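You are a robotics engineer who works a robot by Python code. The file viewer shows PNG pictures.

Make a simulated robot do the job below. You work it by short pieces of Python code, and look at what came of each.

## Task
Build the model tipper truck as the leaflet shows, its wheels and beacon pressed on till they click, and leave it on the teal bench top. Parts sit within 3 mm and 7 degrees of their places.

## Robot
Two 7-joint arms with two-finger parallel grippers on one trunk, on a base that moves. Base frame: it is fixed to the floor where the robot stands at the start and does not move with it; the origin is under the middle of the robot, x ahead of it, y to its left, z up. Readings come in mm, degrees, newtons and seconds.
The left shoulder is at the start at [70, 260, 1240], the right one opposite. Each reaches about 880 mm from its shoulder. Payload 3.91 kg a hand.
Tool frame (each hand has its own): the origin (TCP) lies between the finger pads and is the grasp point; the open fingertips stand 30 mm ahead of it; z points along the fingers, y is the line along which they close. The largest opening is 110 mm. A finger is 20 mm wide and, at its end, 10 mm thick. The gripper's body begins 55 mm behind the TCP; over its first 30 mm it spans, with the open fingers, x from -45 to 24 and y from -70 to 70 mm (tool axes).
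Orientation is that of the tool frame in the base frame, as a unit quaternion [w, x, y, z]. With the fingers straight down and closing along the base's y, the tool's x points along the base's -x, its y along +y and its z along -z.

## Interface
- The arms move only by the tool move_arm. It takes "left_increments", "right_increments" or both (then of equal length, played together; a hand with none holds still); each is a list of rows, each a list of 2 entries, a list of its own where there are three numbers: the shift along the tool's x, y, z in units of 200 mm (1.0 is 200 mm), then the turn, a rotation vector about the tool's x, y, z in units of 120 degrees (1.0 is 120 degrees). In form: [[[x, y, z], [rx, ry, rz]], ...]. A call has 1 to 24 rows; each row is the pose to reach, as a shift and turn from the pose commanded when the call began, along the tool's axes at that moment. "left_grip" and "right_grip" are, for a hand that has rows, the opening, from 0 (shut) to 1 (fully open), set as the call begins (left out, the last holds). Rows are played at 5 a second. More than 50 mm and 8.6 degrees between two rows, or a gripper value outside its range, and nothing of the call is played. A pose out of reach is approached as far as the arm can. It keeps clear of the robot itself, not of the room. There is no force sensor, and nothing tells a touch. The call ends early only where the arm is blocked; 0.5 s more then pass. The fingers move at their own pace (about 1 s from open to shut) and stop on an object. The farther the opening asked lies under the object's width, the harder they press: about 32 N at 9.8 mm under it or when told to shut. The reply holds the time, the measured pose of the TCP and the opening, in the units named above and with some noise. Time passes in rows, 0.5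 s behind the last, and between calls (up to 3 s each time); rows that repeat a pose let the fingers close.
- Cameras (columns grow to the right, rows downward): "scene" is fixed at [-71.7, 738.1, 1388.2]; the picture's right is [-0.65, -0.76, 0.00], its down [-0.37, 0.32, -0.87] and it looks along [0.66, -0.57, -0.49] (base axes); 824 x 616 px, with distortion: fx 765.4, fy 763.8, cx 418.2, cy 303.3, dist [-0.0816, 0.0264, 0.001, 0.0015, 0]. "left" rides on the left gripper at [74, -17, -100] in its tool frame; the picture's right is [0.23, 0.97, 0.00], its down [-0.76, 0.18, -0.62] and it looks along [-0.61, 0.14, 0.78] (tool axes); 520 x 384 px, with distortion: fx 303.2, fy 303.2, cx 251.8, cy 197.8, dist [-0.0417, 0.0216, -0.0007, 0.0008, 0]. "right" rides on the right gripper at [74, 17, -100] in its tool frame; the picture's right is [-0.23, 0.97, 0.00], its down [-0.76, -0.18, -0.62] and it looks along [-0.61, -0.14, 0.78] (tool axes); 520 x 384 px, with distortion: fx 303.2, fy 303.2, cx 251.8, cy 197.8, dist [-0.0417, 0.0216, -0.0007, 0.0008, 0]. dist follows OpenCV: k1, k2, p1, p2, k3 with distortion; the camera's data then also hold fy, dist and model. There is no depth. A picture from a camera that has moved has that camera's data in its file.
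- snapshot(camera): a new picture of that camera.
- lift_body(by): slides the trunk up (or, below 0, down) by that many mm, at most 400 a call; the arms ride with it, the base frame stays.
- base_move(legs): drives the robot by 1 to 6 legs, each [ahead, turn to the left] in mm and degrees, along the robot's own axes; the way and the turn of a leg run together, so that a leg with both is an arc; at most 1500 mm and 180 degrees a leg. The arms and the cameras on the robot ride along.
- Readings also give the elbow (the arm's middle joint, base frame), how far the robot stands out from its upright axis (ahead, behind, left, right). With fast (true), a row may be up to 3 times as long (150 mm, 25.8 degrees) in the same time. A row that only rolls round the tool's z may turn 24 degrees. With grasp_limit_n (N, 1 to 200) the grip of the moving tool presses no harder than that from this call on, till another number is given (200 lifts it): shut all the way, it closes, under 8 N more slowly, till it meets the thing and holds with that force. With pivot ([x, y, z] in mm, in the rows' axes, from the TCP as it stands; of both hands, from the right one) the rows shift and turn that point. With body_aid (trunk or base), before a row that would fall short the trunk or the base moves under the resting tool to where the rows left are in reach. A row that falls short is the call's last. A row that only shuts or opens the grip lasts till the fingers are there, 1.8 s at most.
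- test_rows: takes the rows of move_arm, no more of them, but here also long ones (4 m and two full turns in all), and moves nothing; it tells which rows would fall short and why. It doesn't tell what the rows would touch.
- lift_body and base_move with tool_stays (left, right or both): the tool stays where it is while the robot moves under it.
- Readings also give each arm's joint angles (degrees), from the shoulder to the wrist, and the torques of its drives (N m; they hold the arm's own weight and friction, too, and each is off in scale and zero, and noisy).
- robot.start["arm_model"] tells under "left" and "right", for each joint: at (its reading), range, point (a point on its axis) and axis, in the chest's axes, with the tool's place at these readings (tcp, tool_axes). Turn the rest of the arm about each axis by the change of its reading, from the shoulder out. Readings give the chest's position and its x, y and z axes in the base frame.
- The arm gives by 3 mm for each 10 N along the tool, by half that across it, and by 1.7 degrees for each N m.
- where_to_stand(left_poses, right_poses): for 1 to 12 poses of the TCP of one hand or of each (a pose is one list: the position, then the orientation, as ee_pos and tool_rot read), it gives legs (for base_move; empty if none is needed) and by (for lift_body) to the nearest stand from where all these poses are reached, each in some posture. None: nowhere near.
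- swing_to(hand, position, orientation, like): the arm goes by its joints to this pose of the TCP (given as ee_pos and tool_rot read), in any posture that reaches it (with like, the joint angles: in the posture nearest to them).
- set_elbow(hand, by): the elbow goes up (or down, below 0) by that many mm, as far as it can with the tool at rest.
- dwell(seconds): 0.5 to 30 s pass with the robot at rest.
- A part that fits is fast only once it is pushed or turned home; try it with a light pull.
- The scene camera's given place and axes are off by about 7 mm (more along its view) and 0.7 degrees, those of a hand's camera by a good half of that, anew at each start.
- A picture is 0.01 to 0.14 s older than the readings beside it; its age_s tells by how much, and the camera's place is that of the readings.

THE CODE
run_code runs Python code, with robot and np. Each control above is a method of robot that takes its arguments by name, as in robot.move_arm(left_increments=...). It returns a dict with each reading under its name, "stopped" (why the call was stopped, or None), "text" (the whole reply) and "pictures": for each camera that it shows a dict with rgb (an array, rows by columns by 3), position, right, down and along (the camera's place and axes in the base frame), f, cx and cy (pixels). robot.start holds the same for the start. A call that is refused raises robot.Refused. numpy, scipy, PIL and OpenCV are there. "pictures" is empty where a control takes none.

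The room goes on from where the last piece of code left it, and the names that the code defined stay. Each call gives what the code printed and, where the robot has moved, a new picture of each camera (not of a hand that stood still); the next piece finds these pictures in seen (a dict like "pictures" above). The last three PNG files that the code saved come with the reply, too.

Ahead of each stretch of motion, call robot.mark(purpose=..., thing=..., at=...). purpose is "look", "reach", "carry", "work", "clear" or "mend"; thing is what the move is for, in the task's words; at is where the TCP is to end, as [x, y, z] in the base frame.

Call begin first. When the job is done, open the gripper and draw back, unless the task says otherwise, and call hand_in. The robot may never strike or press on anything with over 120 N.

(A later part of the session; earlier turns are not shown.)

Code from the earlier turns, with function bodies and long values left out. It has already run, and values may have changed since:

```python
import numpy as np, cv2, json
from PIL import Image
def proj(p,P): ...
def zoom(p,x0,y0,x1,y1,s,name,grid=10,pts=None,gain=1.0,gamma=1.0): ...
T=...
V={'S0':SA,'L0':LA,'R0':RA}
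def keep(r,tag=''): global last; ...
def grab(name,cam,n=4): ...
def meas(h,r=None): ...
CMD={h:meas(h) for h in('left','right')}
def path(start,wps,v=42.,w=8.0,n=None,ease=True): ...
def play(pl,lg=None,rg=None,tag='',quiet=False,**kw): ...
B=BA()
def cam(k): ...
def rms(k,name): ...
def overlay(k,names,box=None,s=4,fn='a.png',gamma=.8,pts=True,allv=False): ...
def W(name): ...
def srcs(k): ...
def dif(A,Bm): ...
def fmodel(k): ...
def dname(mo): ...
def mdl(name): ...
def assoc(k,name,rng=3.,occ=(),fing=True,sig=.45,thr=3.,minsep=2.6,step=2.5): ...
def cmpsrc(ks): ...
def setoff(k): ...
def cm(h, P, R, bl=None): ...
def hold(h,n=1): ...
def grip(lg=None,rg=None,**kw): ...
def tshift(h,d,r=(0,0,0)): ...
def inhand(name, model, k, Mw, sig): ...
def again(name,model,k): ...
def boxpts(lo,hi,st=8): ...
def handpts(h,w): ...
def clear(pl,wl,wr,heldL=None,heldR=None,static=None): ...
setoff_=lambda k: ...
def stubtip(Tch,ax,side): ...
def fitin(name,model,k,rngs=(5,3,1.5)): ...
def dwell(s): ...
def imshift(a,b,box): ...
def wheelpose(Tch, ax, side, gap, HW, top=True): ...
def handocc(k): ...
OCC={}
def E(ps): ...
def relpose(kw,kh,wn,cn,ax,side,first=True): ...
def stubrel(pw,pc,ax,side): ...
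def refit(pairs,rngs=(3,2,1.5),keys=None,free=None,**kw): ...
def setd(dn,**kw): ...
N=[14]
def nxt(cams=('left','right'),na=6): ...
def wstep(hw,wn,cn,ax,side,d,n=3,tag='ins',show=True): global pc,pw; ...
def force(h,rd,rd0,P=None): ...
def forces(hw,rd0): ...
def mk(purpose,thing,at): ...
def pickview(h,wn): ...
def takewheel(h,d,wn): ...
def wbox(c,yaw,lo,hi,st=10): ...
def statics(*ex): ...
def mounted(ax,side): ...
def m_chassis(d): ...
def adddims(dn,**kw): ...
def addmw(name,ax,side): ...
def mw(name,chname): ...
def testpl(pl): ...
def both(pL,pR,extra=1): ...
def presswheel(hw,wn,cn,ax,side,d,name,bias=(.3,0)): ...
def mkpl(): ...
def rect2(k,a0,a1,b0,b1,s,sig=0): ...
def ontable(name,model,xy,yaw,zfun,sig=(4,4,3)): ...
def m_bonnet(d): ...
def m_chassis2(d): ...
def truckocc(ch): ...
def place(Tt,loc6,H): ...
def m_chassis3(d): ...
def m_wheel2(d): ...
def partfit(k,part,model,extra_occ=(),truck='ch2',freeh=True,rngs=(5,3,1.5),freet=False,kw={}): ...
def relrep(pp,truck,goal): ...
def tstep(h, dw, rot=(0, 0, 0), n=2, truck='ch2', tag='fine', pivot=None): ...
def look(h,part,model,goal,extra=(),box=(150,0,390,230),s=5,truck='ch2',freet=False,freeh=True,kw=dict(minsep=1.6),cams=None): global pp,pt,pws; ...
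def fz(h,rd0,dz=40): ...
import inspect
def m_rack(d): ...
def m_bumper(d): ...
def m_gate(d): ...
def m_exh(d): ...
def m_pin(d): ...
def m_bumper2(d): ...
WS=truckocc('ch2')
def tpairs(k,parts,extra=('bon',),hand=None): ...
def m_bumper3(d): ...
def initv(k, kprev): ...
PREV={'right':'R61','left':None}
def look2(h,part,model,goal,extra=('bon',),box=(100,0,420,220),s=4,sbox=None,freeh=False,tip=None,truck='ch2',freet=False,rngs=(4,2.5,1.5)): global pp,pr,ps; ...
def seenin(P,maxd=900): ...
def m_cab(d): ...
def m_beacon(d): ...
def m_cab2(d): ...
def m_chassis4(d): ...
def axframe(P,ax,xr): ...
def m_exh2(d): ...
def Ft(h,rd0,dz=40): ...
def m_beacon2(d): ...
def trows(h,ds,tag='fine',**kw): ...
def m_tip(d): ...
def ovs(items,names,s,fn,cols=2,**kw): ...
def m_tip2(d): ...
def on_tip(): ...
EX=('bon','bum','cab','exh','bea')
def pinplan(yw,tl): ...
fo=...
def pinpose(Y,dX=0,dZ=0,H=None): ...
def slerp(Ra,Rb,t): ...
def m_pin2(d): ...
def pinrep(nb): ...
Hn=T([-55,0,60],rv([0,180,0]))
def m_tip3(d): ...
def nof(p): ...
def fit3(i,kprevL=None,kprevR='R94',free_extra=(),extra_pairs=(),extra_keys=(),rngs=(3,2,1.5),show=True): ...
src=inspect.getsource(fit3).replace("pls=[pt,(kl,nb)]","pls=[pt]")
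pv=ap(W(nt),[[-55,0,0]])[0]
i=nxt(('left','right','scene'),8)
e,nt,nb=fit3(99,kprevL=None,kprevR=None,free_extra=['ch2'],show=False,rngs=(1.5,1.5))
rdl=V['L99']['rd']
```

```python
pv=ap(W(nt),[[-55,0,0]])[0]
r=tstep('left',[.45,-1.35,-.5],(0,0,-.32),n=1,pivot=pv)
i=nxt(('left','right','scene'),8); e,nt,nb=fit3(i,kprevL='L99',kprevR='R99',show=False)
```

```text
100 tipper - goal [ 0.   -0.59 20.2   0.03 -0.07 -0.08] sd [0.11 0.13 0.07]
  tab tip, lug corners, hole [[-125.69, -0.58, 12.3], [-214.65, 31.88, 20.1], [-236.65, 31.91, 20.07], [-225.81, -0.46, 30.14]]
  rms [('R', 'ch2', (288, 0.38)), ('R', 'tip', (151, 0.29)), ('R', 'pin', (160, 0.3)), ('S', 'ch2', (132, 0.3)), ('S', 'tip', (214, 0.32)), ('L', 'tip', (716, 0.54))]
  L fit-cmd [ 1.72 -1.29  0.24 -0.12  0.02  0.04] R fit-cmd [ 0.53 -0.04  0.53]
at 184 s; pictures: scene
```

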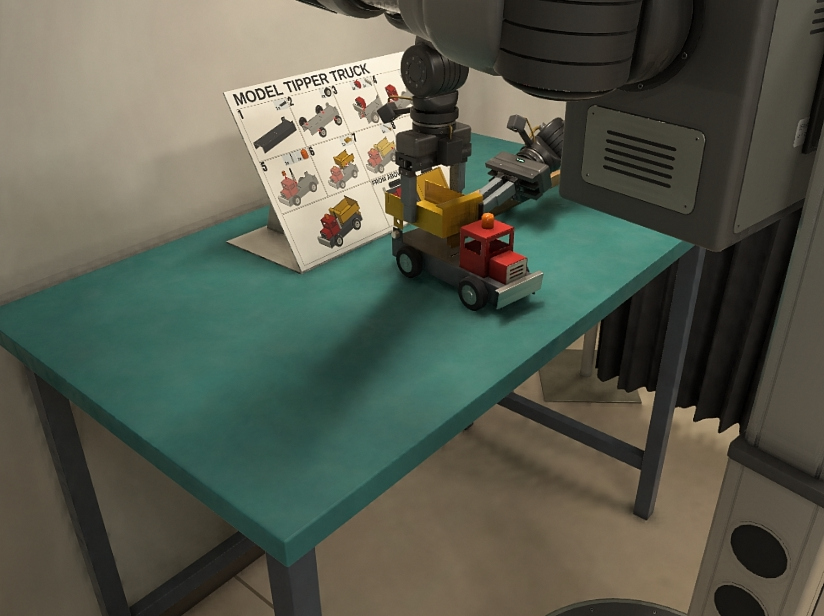

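```python
rd0=dict(last)
r=trows('left',[[0,.25,-1.2],[0,.25,-4.0]]); F=Ft('left',rd0,60); print(F)
i=nxt(('left','right','scene'),8); e,nt,nb=fit3(i,kprevL='L%d'%(i-1),kprevR='R%d'%(i-1),show=False)
```

```text
[-0.07 -0.31 -0.85]
101 tipper - goal [ 0.12 -0.72 16.54  0.05  0.04 -0.  ] sd [0.12 0.13 0.08]
  tab tip, lug corners, hole [[-125.59, -0.71, 8.64], [-214.58, 31.64, 16.62], [-236.58, 31.64, 16.64], [-225.68, -0.72, 26.67]]
  rms [('R', 'ch2', (311, 0.52)), ('R', 'tip', (163, 0.59)), ('R', 'pin', (161, 0.3)), ('S', 'ch2', (120, 0.24)), ('S', 'tip', (213, 0.32)), ('L', 'tip', (716, 0.55))]
  L fit-cmd [ 1.49 -0.82  0.68 -0.15 -0.09  0.11] R fit-cmd [ 0.53 -0.09  0.38]
at 184 s; pictures: scene, left
```

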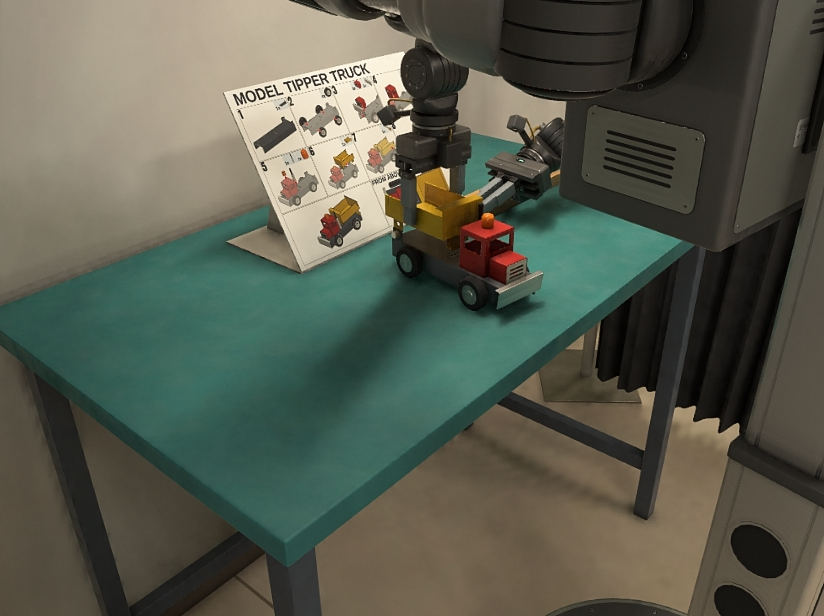

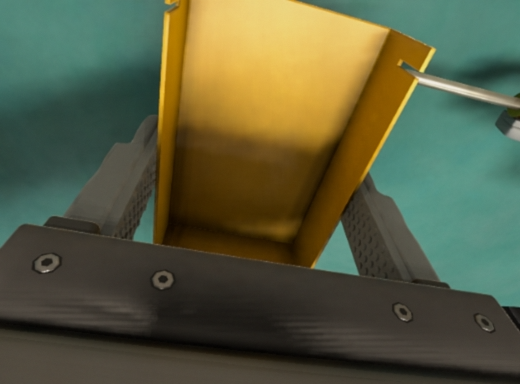

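```python
r=trows('left',[[0,.2,-3.5],[0,.4,-7.3]]); F=Ft('left',rd0,60); print(F)
i=nxt(('left','right','scene'),8); e,nt,nb=fit3(i,kprevL='L%d'%(i-1),kprevR='R%d'%(i-1),show=False)
overlay('R%d'%i,[nt,'ch2'],(85,15,145,75),16,'a.png',pts=False)
```

```text
[ 0.17 -0.78 -0.58]
102 tipper - goal [-0.   -0.78  9.09 -0.01 -0.08  0.02] sd [0.14 0.18 0.12]
  tab tip, lug corners, hole [[-125.69, -0.78, 1.19], [-214.72, 31.53, 8.95], [-236.72, 31.52, 8.92], [-225.82, -0.82, 19.01]]
  rms [('R', 'ch2', (254, 0.36)), ('R', 'tip', (93, 0.25)), ('R', 'pin', (159, 0.3)), ('S', 'ch2', (115, 0.21)), ('S', 'tip', (196, 0.43)), ('L', 'tip', (717, 0.54))]
  L fit-cmd [ 1.73 -0.39  0.41 -0.08  0.02  0.14] R fit-cmd [ 0.41 -0.46  0.77]
at 185 s; pictures: scene, left, a.png
```

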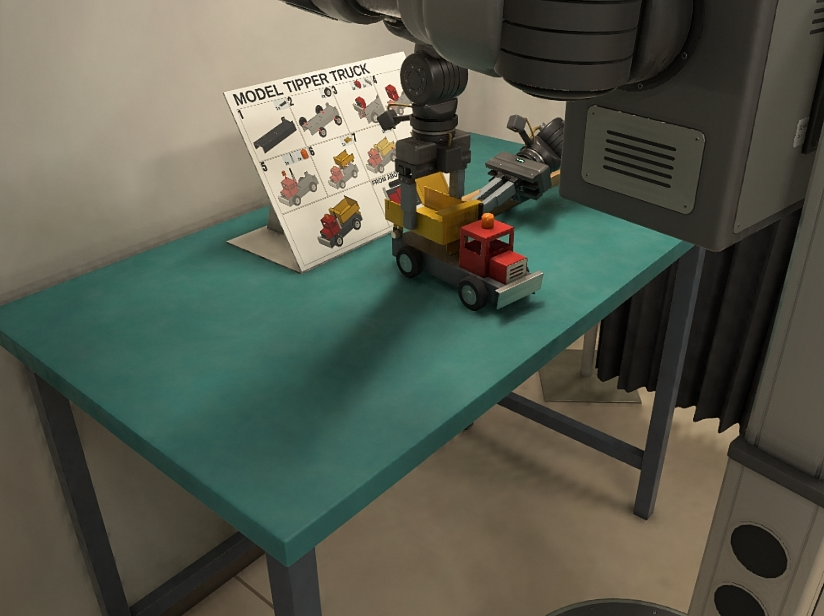

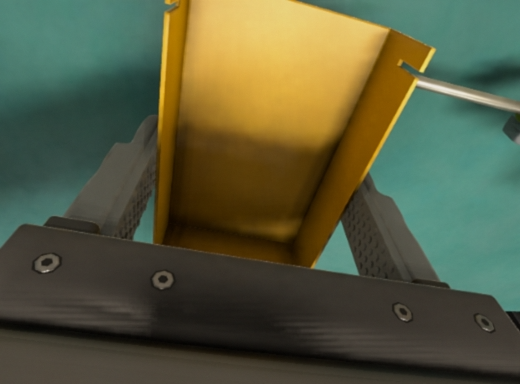

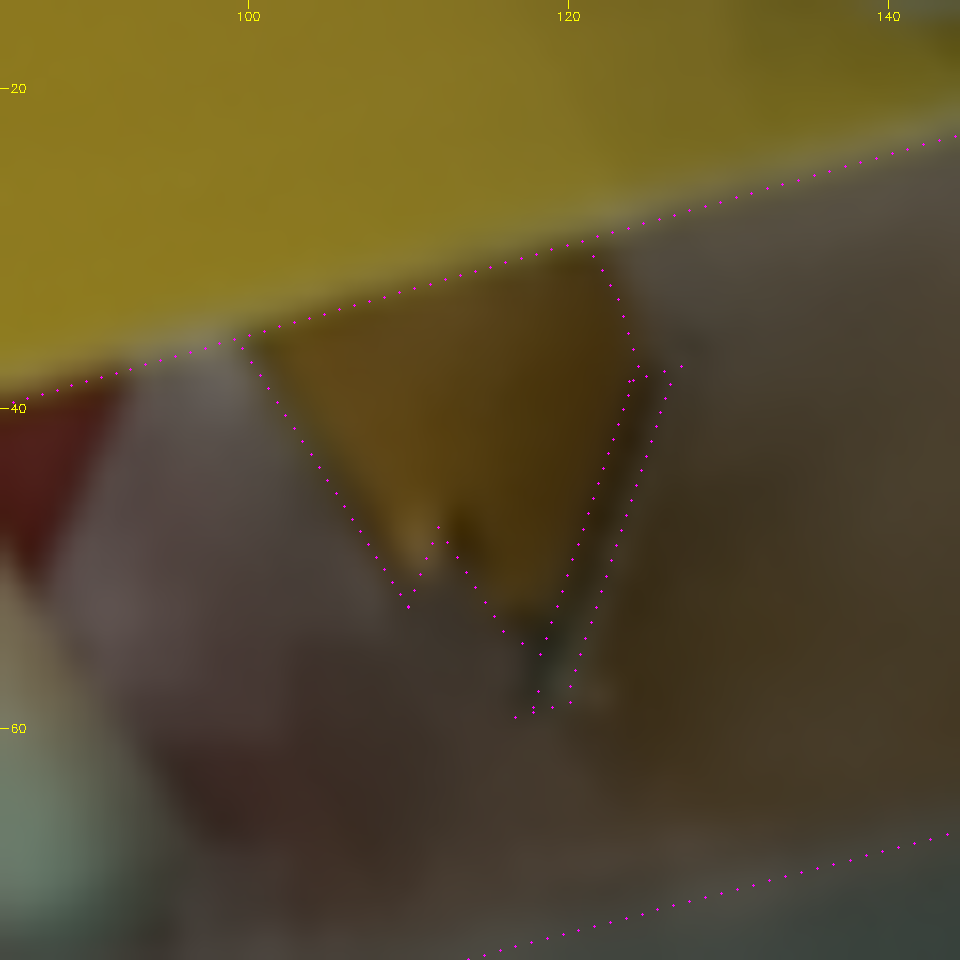

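```python
r=trows('left',[[0,.4,-1.5],[0,.4,-3.5]]); F=Ft('left',rd0,60); print(F)
i=nxt(('left','right','scene'),8); e,nt,nb=fit3(i,kprevL='L%d'%(i-1),kprevR='R%d'%(i-1),show=False)
if F[2]>-3.5 and e[2]<6.5:
    r=trows('left',[[0,0,-e[2]/2],[0,0,-e[2]-.6]]); F=Ft('left',rd0,60); print(F)
    i=nxt(('left','right','scene'),8); e,nt,nb=fit3(i,kprevL='L%d'%(i-1),kprevR='R%d'%(i-1))
```

```text
[-0.03  0.34 -0.27]
103 tipper - goal [-0.33 -0.6   6.29 -0.12 -0.07  0.09] sd [0.18 0.23 0.15]
  tab tip, lug corners, hole [[-126.02, -0.62, -1.61], [-215.08, 31.62, 6.11], [-237.08, 31.58, 6.08], [-226.14, -0.73, 16.23]]
  rms [('R', 'ch2', (265, 0.52)), ('R', 'tip', (77, 0.17)), ('R', 'pin', (160, 0.3)), ('S', 'ch2', (112, 0.18)), ('S', 'tip', (195, 0.48)), ('L', 'tip', (714, 0.55))]
  L fit-cmd [ 2.05 -0.23  1.12  0.03  0.01  0.2 ] R fit-cmd [ 0.23 -0.36  0.77]
[ 0.41  0.23 -1.88]
104 tipper - goal [ 0.18 -0.63 -0.08 -0.15  0.1  -0.02] sd [0.23 0.29 0.2 ]
  tab tip, lug corners, hole [[-125.53, -0.65, -7.98], [-214.51, 31.76, -0.01], [-236.51, 31.76, 0.03], [-225.6, -0.56, 10.16]]
  rms [('R', 'ch2', (232, 0.41)), ('R', 'tip', (61, 0.08)), ('R', 'pin', (161, 0.3)), ('S', 'ch2', (112, 0.23)), ('S', 'tip', (194, 0.33)), ('L', 'tip', (714, 0.56))]
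  L fit-cmd [ 1.36 -0.33  1.81  0.06 -0.16  0.09] R fit-cmd [ 0.1  -0.36  1.27]
at 187 s; pictures: scene, left, a.png, b.png
```

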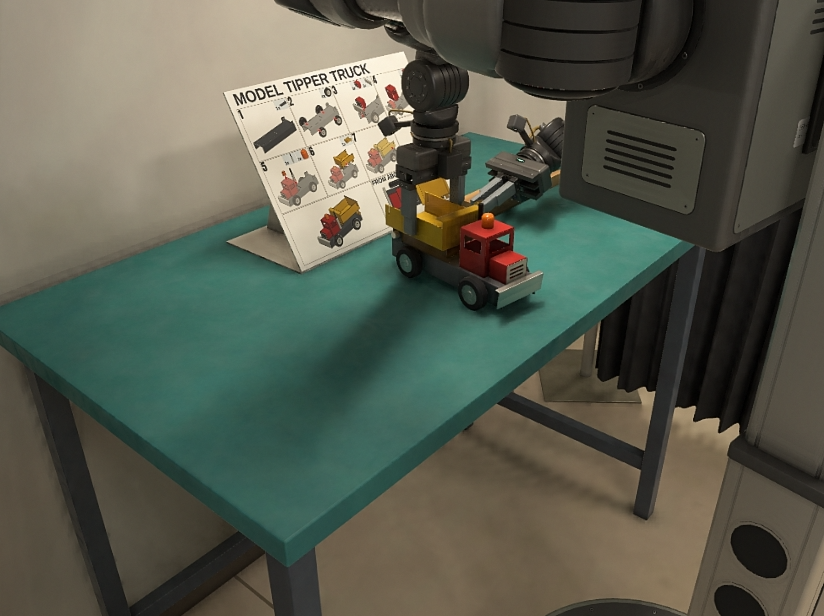

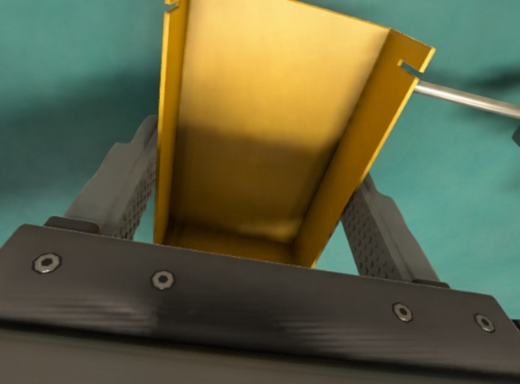

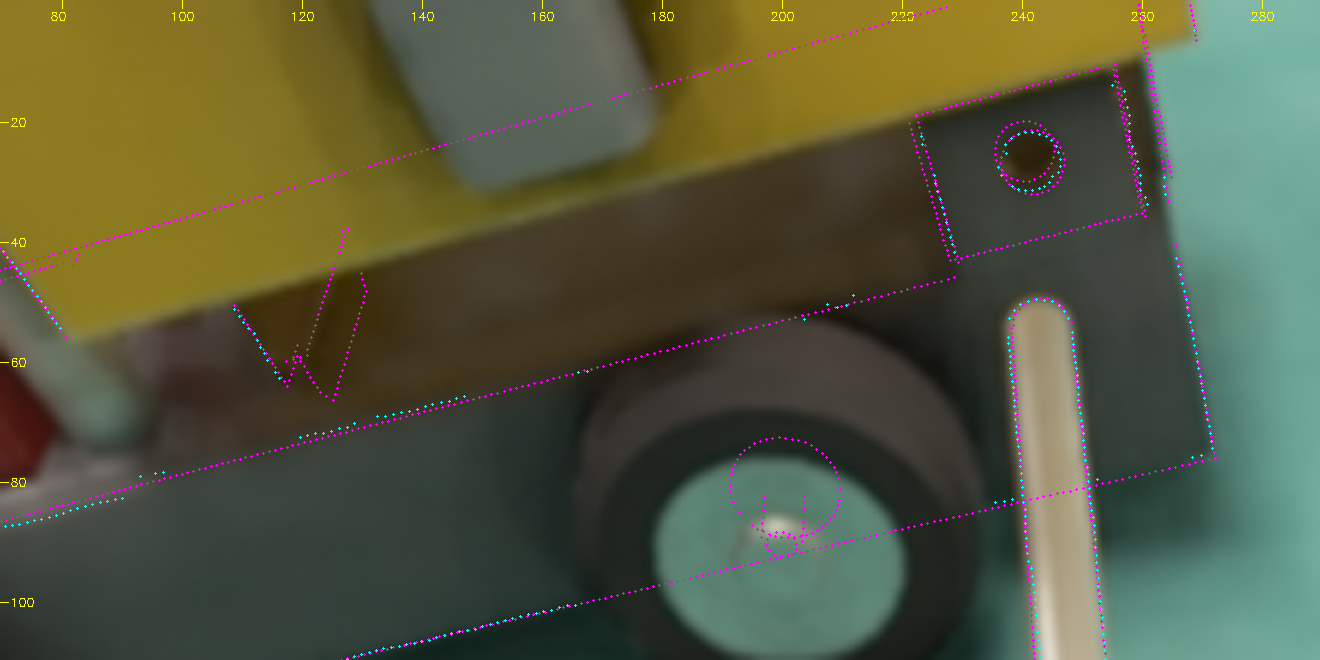

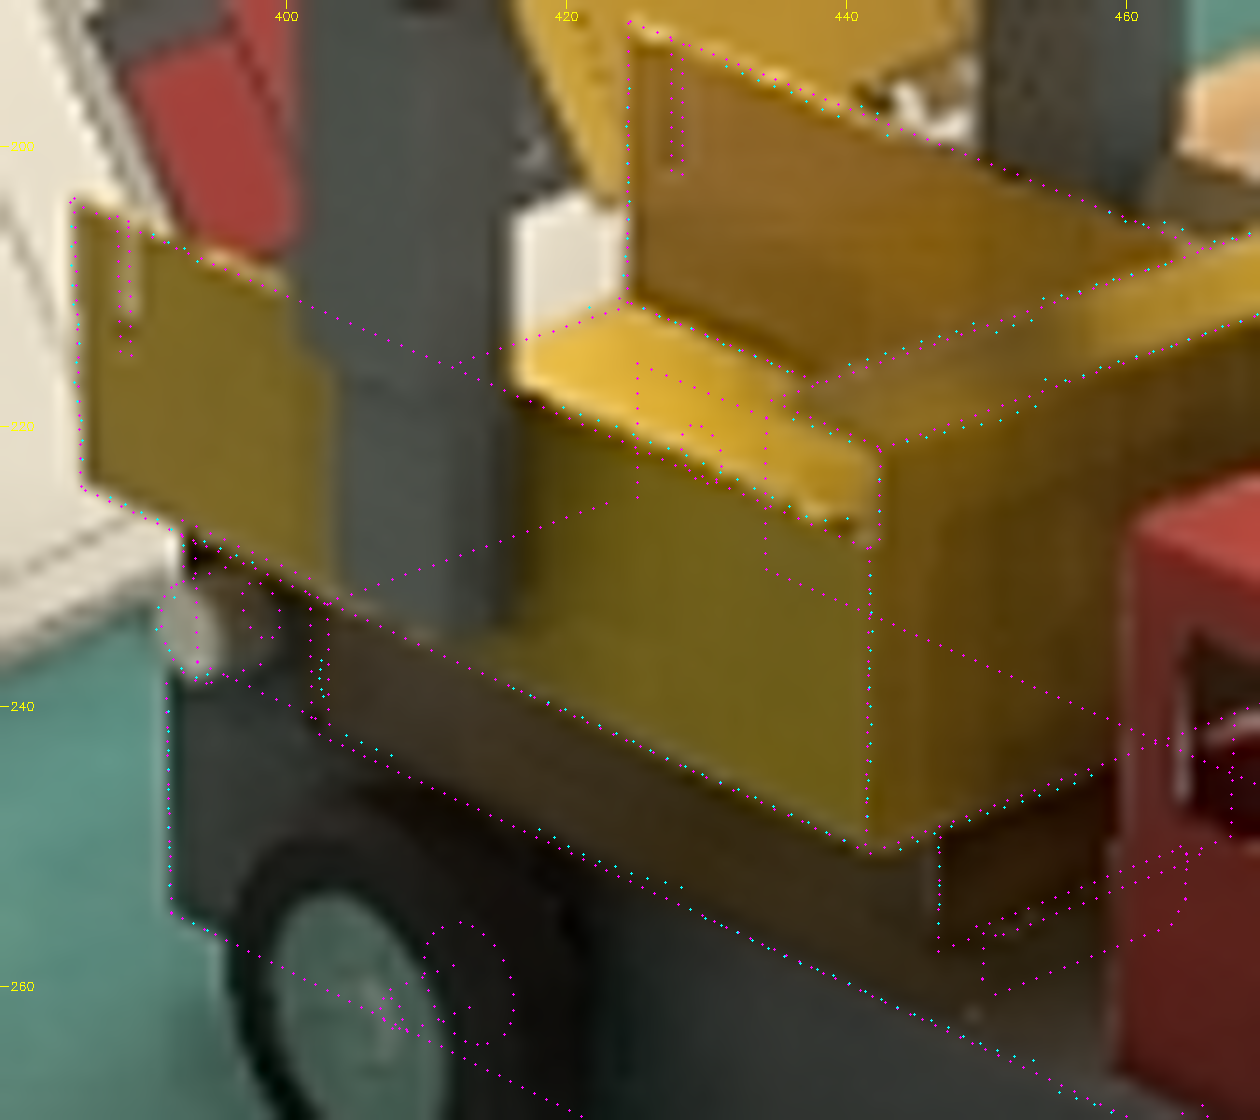

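```python
for c_ in('right',): grab('Rx',c_,24)
def enh(k,box,s,lo=None):
    im=V[k]['rgb'].astype(np.float32); x0,y0,x1,y1=box; c=im[y0:y1,x0:x1]; a,b=np.percentile(c,1),np.percentile(c,70) ; im2=np.clip((im-a)/(b-a)*200,0,255); return zoom(im2,x0,y0,x1,y1,s,None,5)
box=(218,8,266,44)
Image.fromarray(np.vstack([np.hstack([zoom(V['R94'],*box,15,None,5),enh('R100',box,15)]),np.hstack([enh('R102',box,15),enh('Rx',box,15)])])).save('a.png')
for b in((160,50,235,120),(0,95,80,155),(225,45,275,80)): print(imshift(V['R94'],V['Rx'],b) if True else '')
```

```text
Traceback (most recent call last):
  File "code182", line 7, in <module>
    for b in((160,50,235,120),(0,95,80,155),(225,45,275,80)): print(imshift(V['R94'],V['Rx'],b) if True else '')
                                                                    ~~~~~~~^^^^^^^^^^^^^^^^^^^^
  File "code38", line 7, in imshift
    return cv2.findTransformECC(f(a),f(b),np.eye(2,3,dtype=np.float32),cv2.MOTION_TRANSLATION,(3,100,1e-6))[1][:,2]
                                ~^^^
  File "code38", line 6, in <lambda>
    x0,y0,x1,y1=box; f=lambda k:cv2.cvtColor(V[k]['rgb'].astype(np.float32),cv2.COLOR_RGB2GRAY)[y0:y1,x0:x1]
                                             ~^^^
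TypeError: unhashable type: 'dict'
at 187 s; pictures: a.png
```

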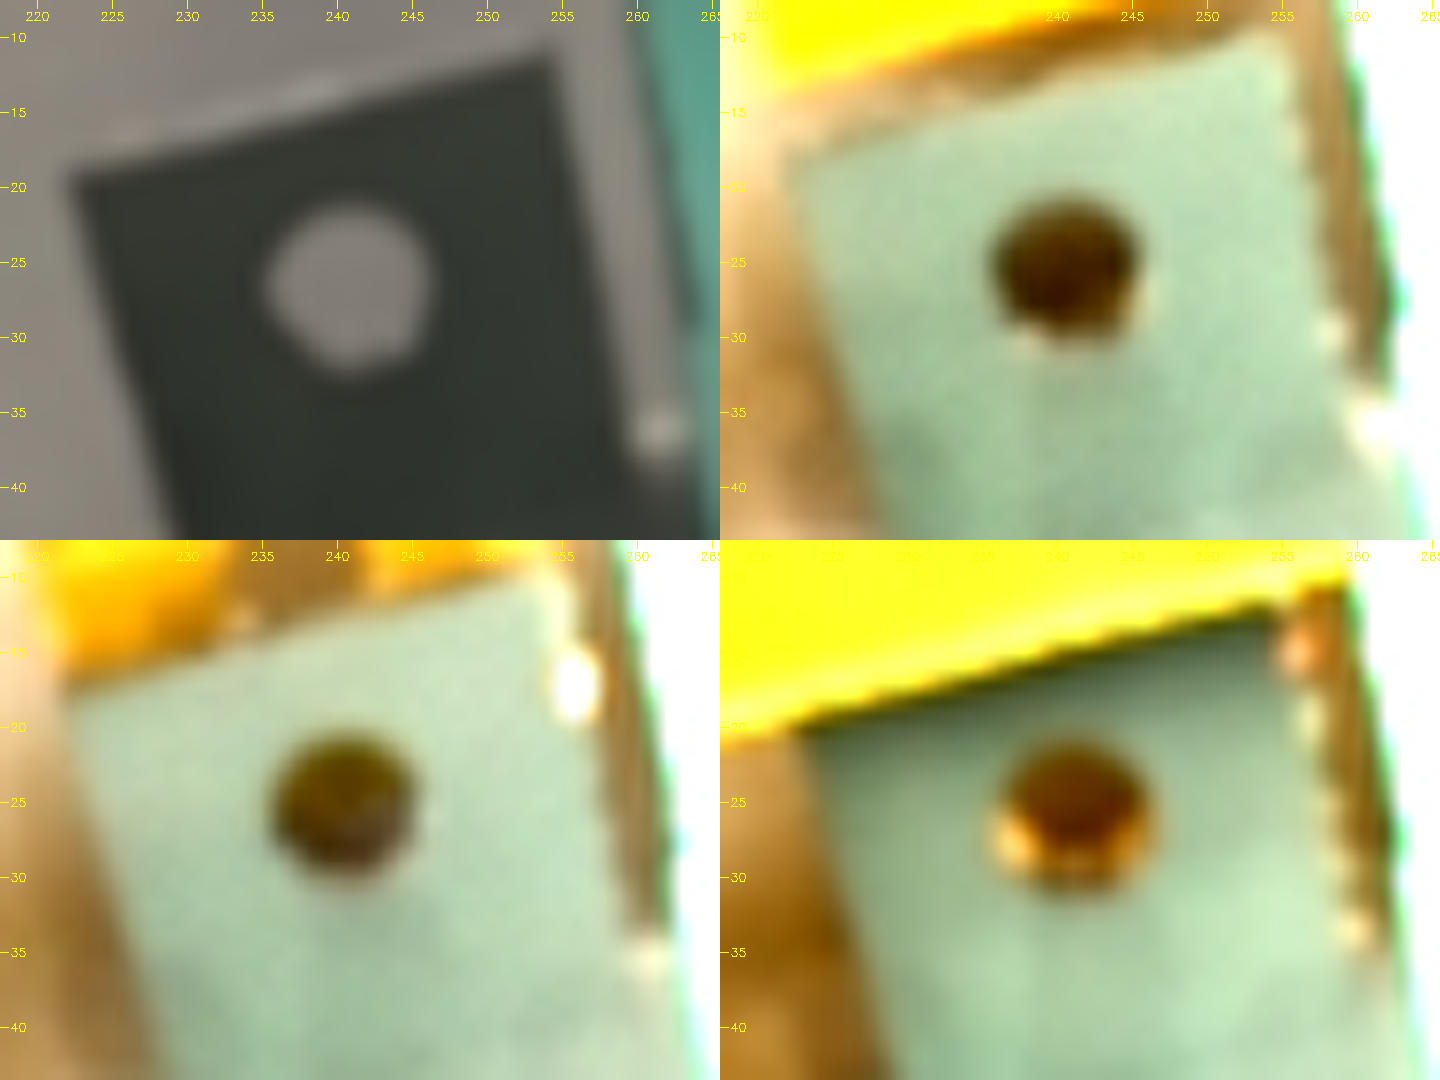

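```python
def pinlook(show=True,prev=None,freet=False):
    i=nxt(('right','scene'),10); kr,ks_='R%d'%i,'S%d'%i; initv(kr,prev or PREV['right']); PREV['right']=kr
    pn=again('pin','pin',kr); nb=pn[1]; pr=tpairs(kr,[NT,nb],EX,hand=KL); nof(pn); OCC[pn]=[fo(kr),'ch2',NT]
    tr=[p for p in pr if p[1]!=nb]; refit(tr,(4,2.5,1.5,1.5),keys=E(tr),free=['v_'+kr],minsep=1.4,step=1.3); refit([pn],(1.5,),keys=E([pn]),free=['v_'+kr] if False else ['zz'],minsep=1.2,step=1.2) if False else assoc(kr,nb,2.,occ=OCC[pn],fing=False,minsep=1.2,step=1.2)
    print(kr,[(p[1][:3],rms(*p)) for p in pr if rms(*p)],'fit-cmd',dif(T(*V[kr]['rd']['cmd']['right']),B.F(['v_'+kr])))
    tip,ax=pinrep(nb)
    if show:
        u,v=proj(cam(kr),ap(W('ch2'),[[-226,35,10]]))[0]; bx=(int(u)-24,int(v)-20,int(u)+24,int(v)+30)
        Image.fromarray(np.hstack([enh(kr,bx,14),overlay(kr,[nb,'ch2'],bx,14,None,gamma=.6,pts=False)])).save('a.png')
    return tip,ax,nb
NT=nt; KL='L104'; PREV['right']='R100'
tipw=ap(W('pin@R104'),[[0,0,-74.2]])[0]; Rt=W('ch2')[:3,:3]
P,R=CMD['right']; dR=rv(Rt@np.array([0,0,-.4])); Pn=P+Rt@np.array([0,-28.7,-.8])+(dR-np.eye(3))@(P-tipw)
pR=path(CMD['right'],[(Pn,dR@R)],n=3,ease=False); pR+=[pR[-1]]; pL=[(CMD['left'][0]+[0,0,-.8],CMD['left'][1])]*len(pR)
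mk('carry','hinge pin',Pn+[0,78,0]); r=play({'left':pL,'right':pR},tag='pin to hole',quiet=True)
tip,ax,nb=pinlook()
```

```text
R105 [('ch2', (237, 0.38)), ('RL/', (204, 0.23)), ('FL/', (177, 0.33)), ('cab', (53, 0.2)), ('exh', (88, 0.26)), ('tip', (254, 0.25)), ('pin', (180, 0.37))] fit-cmd [ 1.49  0.37  0.16  0.09  0.04 -0.04]
  head Y 111.97 tip Y 37.81 | axis error (X,Z) at tip [-1.27 -0.76] at left lug [-1.27 -0.75] at right lug [-1.37 -0.39] slope deg [-0.08  0.3 ]
at 188 s; pictures: scene, right, a.png
```

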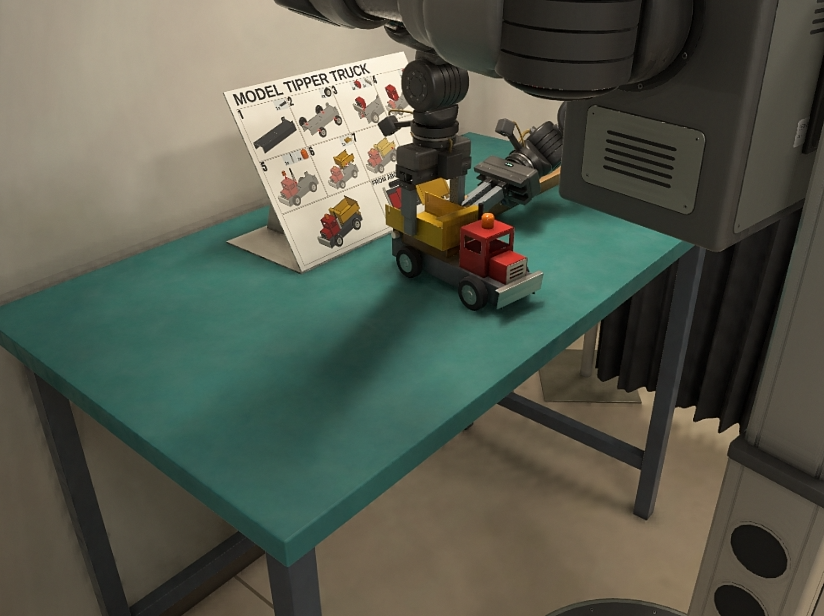

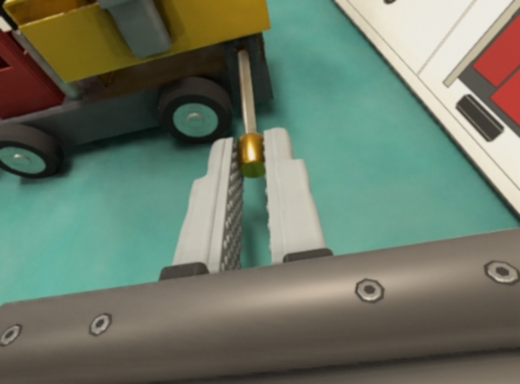

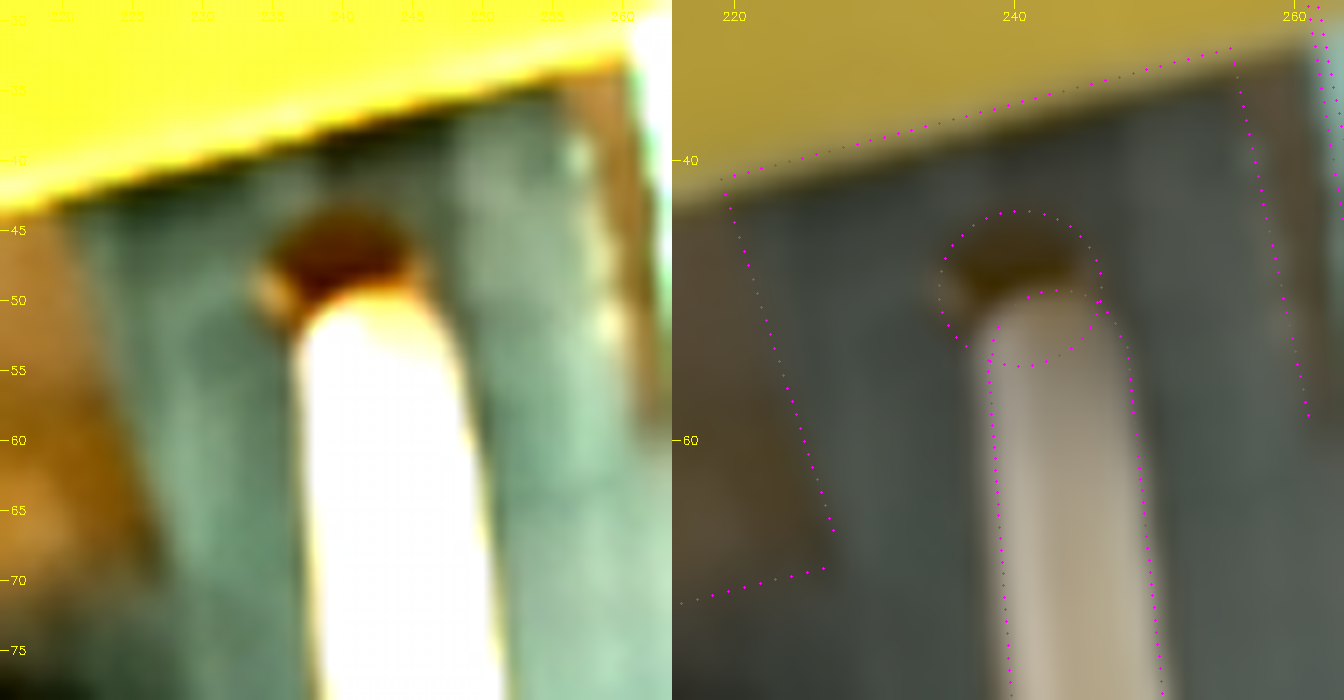

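```python
r=trows('right',[[.85,-1.1,.6]],tag='pin fine')
tip,ax,nb=pinlook()
```

```text
R106 [('ch2', (238, 0.43)), ('RL/', (198, 0.25)), ('FL/', (185, 0.29)), ('cab', (58, 0.17)), ('exh', (85, 0.23)), ('tip', (255, 0.18)), ('pin', (176, 0.38))] fit-cmd [ 1.08  0.16 -0.4   0.08 -0.02 -0.1 ]
  head Y 111.08 tip Y 36.93 | axis error (X,Z) at tip [-0.12 -0.75] at left lug [-0.12 -0.74] at right lug [-0.29 -0.4 ] slope deg [-0.14  0.28]
at 188 s; pictures: scene, a.png
```

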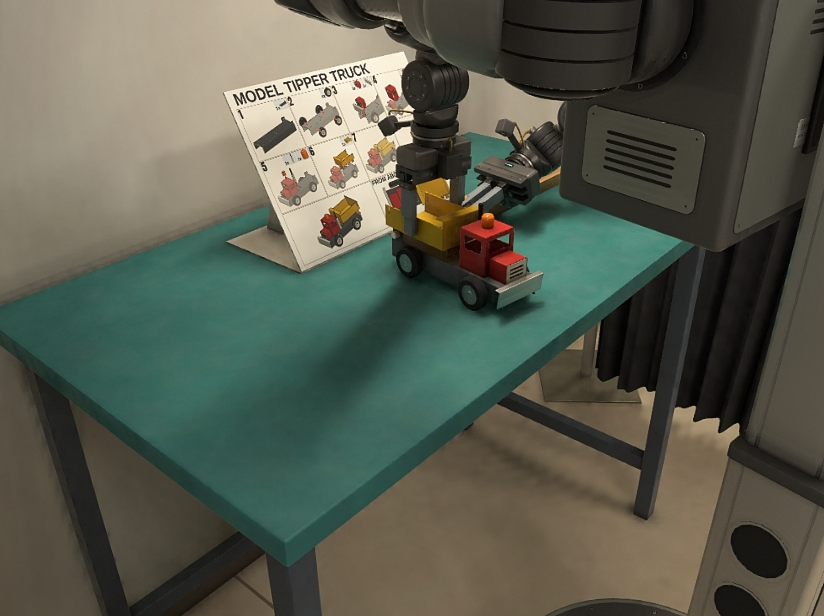

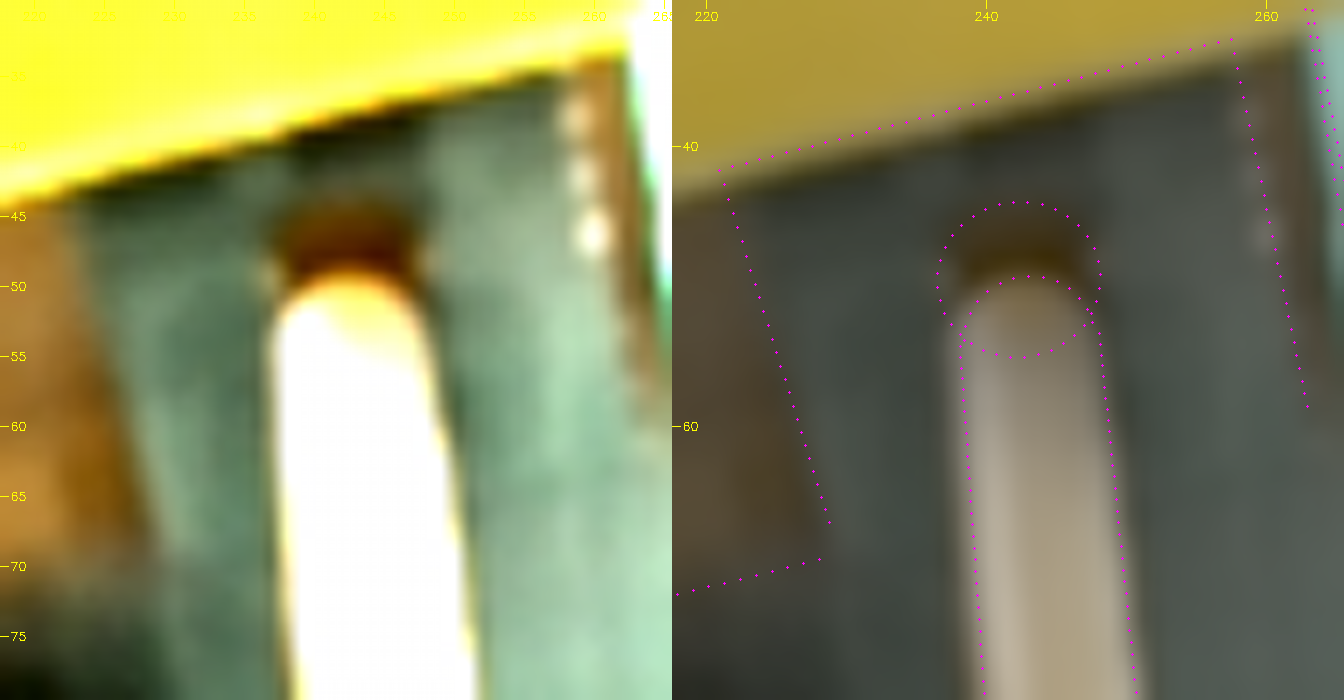

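```python
rd0=dict(last)
def Fp(rd0): return W('ch2')[:3,:3].T@force('right',last,rd0,meas('right')[0]+CMD['right'][1]@np.array([27,0,103.]))
r=trows('right',[[0,-.6,.6],[0,-3.6,.6]],tag='pin in'); print(Fp(rd0))
tip,ax,nb=pinlook()
```

```text
[ 0.65 -0.42 -0.18]
R107 [('ch2', (220, 0.41)), ('RL/', (194, 0.29)), ('FL/', (185, 0.45)), ('cab', (66, 0.14)), ('exh', (89, 0.3)), ('tip', (299, 0.26)), ('pin', (166, 0.34))] fit-cmd [ 0.43  0.05  0.57  0.14 -0.05 -0.22]
  head Y 107.59 tip Y 33.43 | axis error (X,Z) at tip [0.32 0.94] at left lug [0.32 0.93] at right lug [0.02 1.34] slope deg [-0.26  0.35]
at 189 s; pictures: scene, right, a.png
```

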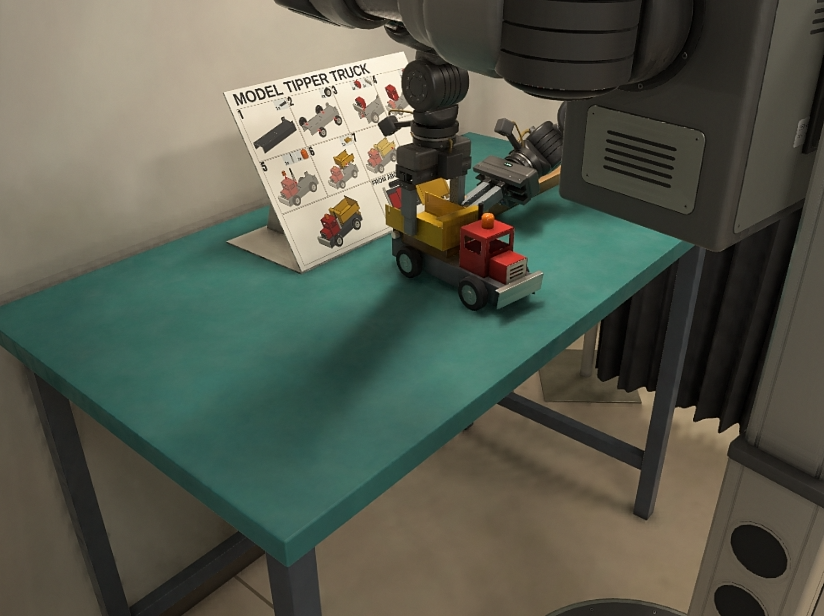

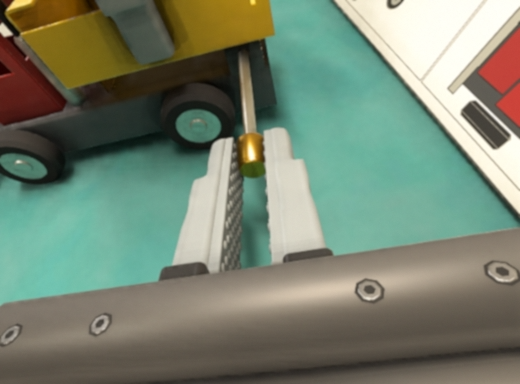

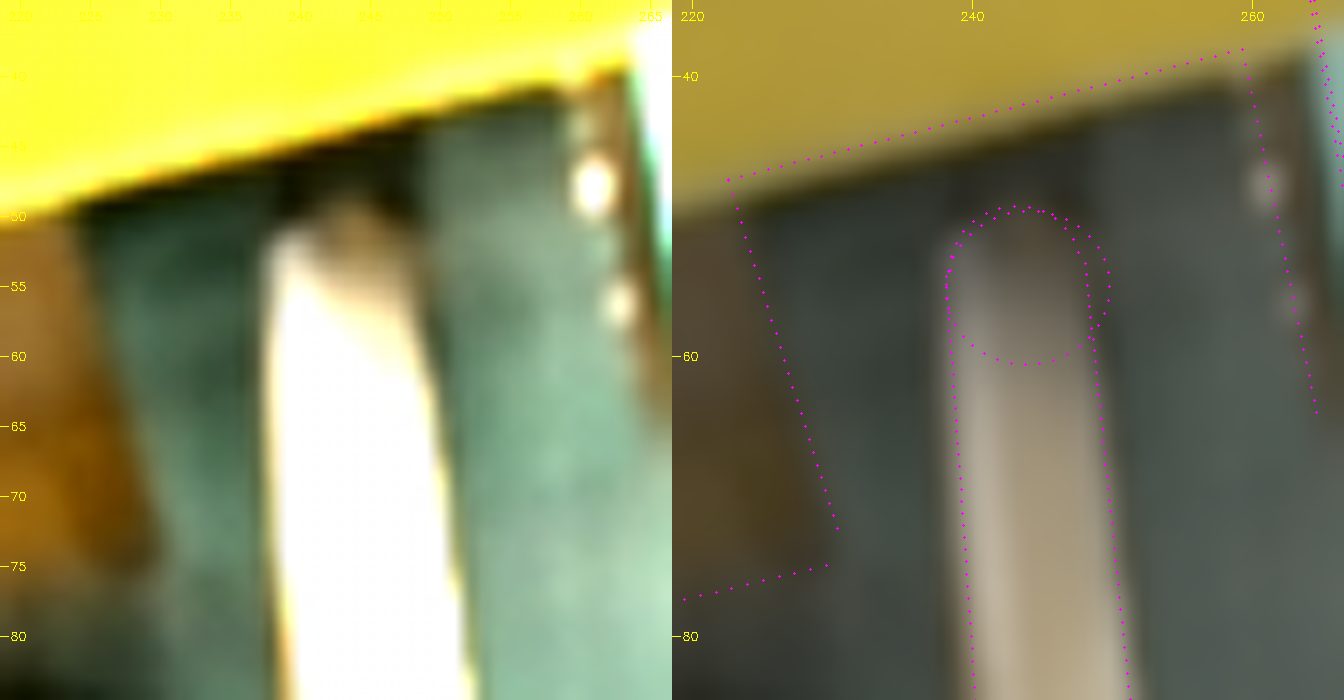

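```python
r=trows('right',[[-.15,-1.0,-.55],[-.15,-4.2,-.55]],tag='pin in'); print(Fp(rd0))
tip,ax,nb=pinlook()
```

```text
[ 0.42 -0.09 -0.03]
R108 [('ch2', (221, 0.38)), ('RL/', (186, 0.28)), ('FL/', (178, 0.38)), ('cab', (60, 0.21)), ('exh', (86, 0.28)), ('tip', (318, 0.29)), ('pin', (157, 0.36))] fit-cmd [ 0.44  0.18  0.44  0.13 -0.02 -0.14]
  head Y 103.26 tip Y 29.10 | axis error (X,Z) at tip [0.31 0.25] at left lug [0.32 0.21] at right lug [0.11 0.62] slope deg [-0.18  0.34]
at 190 s; pictures: scene, right, a.png
```

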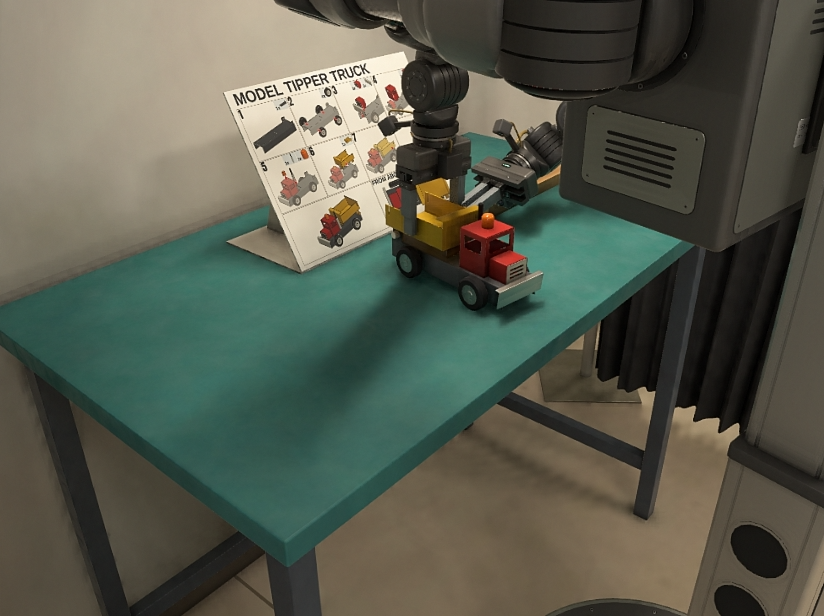

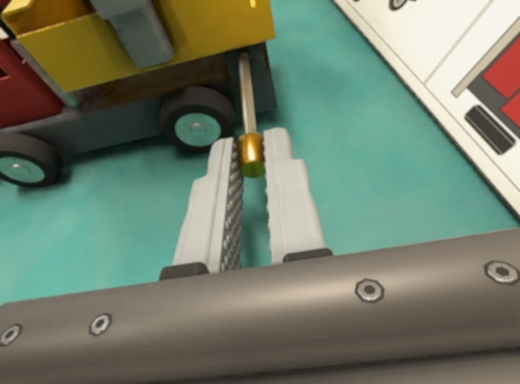

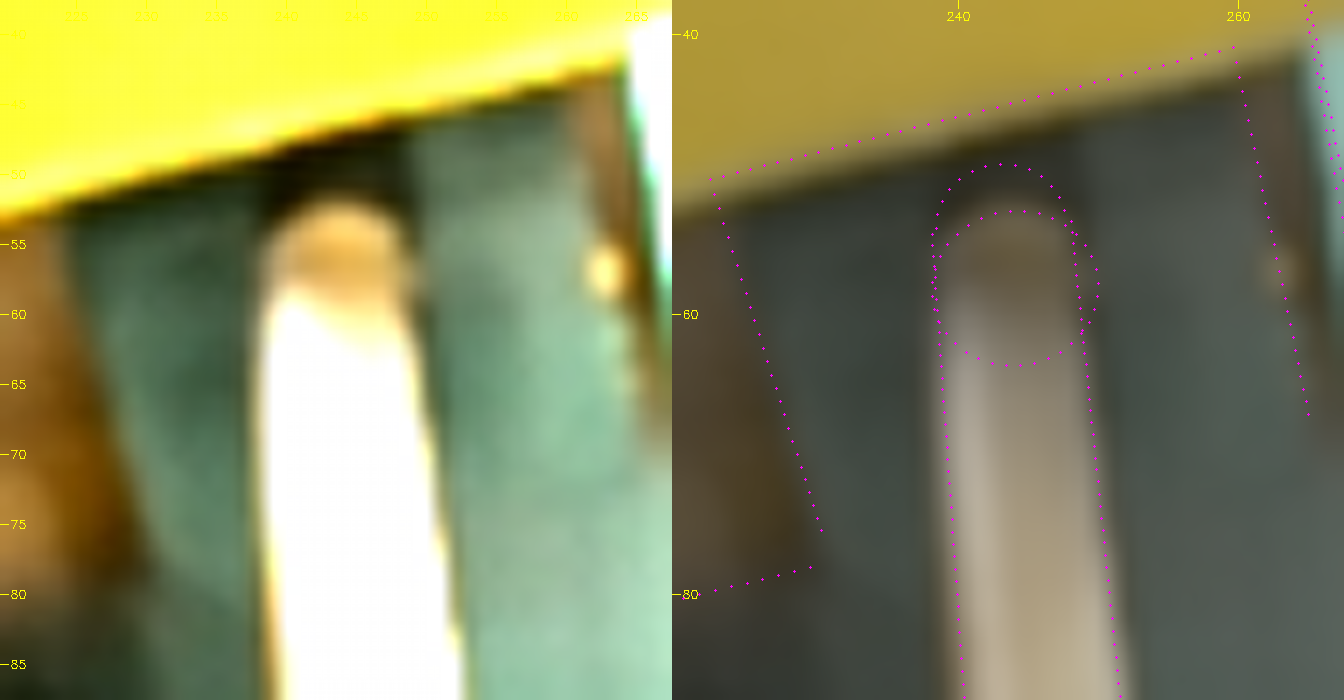

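```python
print('truck Y axis in world',W('ch2')[:3,1].round(4),'X axis',W('ch2')[:3,0].round(4),' pin dir world',(-W(nb)[:3,2]).round(4), 'table normal',B.F(['table'])[:3,2].round(4))
print([ (w,(ap(W(w),[[0,0,0]])[0]).round(2)) for w in WS])
print('old truck Y axis',(B.T0['ch2'])[:3,1].round(4))
```

```text
truck Y axis in world [ 0. -1.  0.] X axis [-1. -0. -0.]  pin dir world [0. 1. 0.] table normal [-0.  0.  1.]
[('FR/ch2', array([591.79,  37.44, 884.36])), ('RR/ch2', array([729.96,  37.74, 884.74])), ('RL/ch2', array([730.06, -37.93, 885.14])), ('FL/ch2', array([591.99, -38.59, 884.92]))]
old truck Y axis [ 0. -1.  0.]
at 190 s; pictures: none, as the robot has not moved
```

```python
print('truck -Y',np.degrees(-W('ch2')[:3,1]),'X',np.degrees(W('ch2')[:3,0]),'pin',np.degrees(-W(nb)[:3,2]),'table',np.degrees(B.F(['table'])[:3,2]),'old -Y',np.degrees(-B.T0['ch2'][:3,1]))
print('cmd pin dir',np.degrees(-(CMD['right'][1]@B.F(['h_pin'])[:3,2])))
```

```text
truck -Y [-0.14 57.3  -0.25] X [-57.3   -0.14  -0.1 ] pin [ 0.04 57.3   0.09] table [-0.01  0.01 57.3 ] old -Y [-0.23 57.3  -0.07]
cmd pin dir [-0.1  57.3  -0.04]
at 190 s; pictures: none, as the robot has not moved
```

```python
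P,R=CMD['right']; d=np.array([-0.14+.1,58.4,-.3])
pR=path(CMD['right'],[(P+d,R)],n=6,ease=True); pR=[(P+d*t,R) for t in(.1,.3,.52,.74,.92,1.)]
mk('work','hinge pin',P+[0,68,0]); r=play({'right':pR},tag='pin across',quiet=True); print(Fp(rd0))
tip,ax,nb=pinlook(show=False)
overlay(PREV['right'],[nb,'ch2',NT],(180,70,320,200),7,'a.png',pts=False); zoom(V['S%d'%N[0]],375,180,475,270,11,'b.png',10,gamma=.7)
```

```text
[ 1.68 -3.89 -1.26]
R109 [('ch2', (162, 0.32)), ('RL/', (69, 0.3)), ('FL/', (80, 0.31)), ('cab', (22, 0.5)), ('exh', (9, 0.32)), ('tip', (534, 0.43)), ('pin', (39, 1.28))] fit-cmd [ 0.05 -0.4   0.42 -0.06  0.03 -0.26]
  head Y 45.45 tip Y -28.70 | axis error (X,Z) at tip [ 0.38 -0.19] at left lug [ 0.71 -0.34] at right lug [ 0.35 -0.17] slope deg [-0.3   0.14]
at 191 s; pictures: scene, right, a.png, b.png
```

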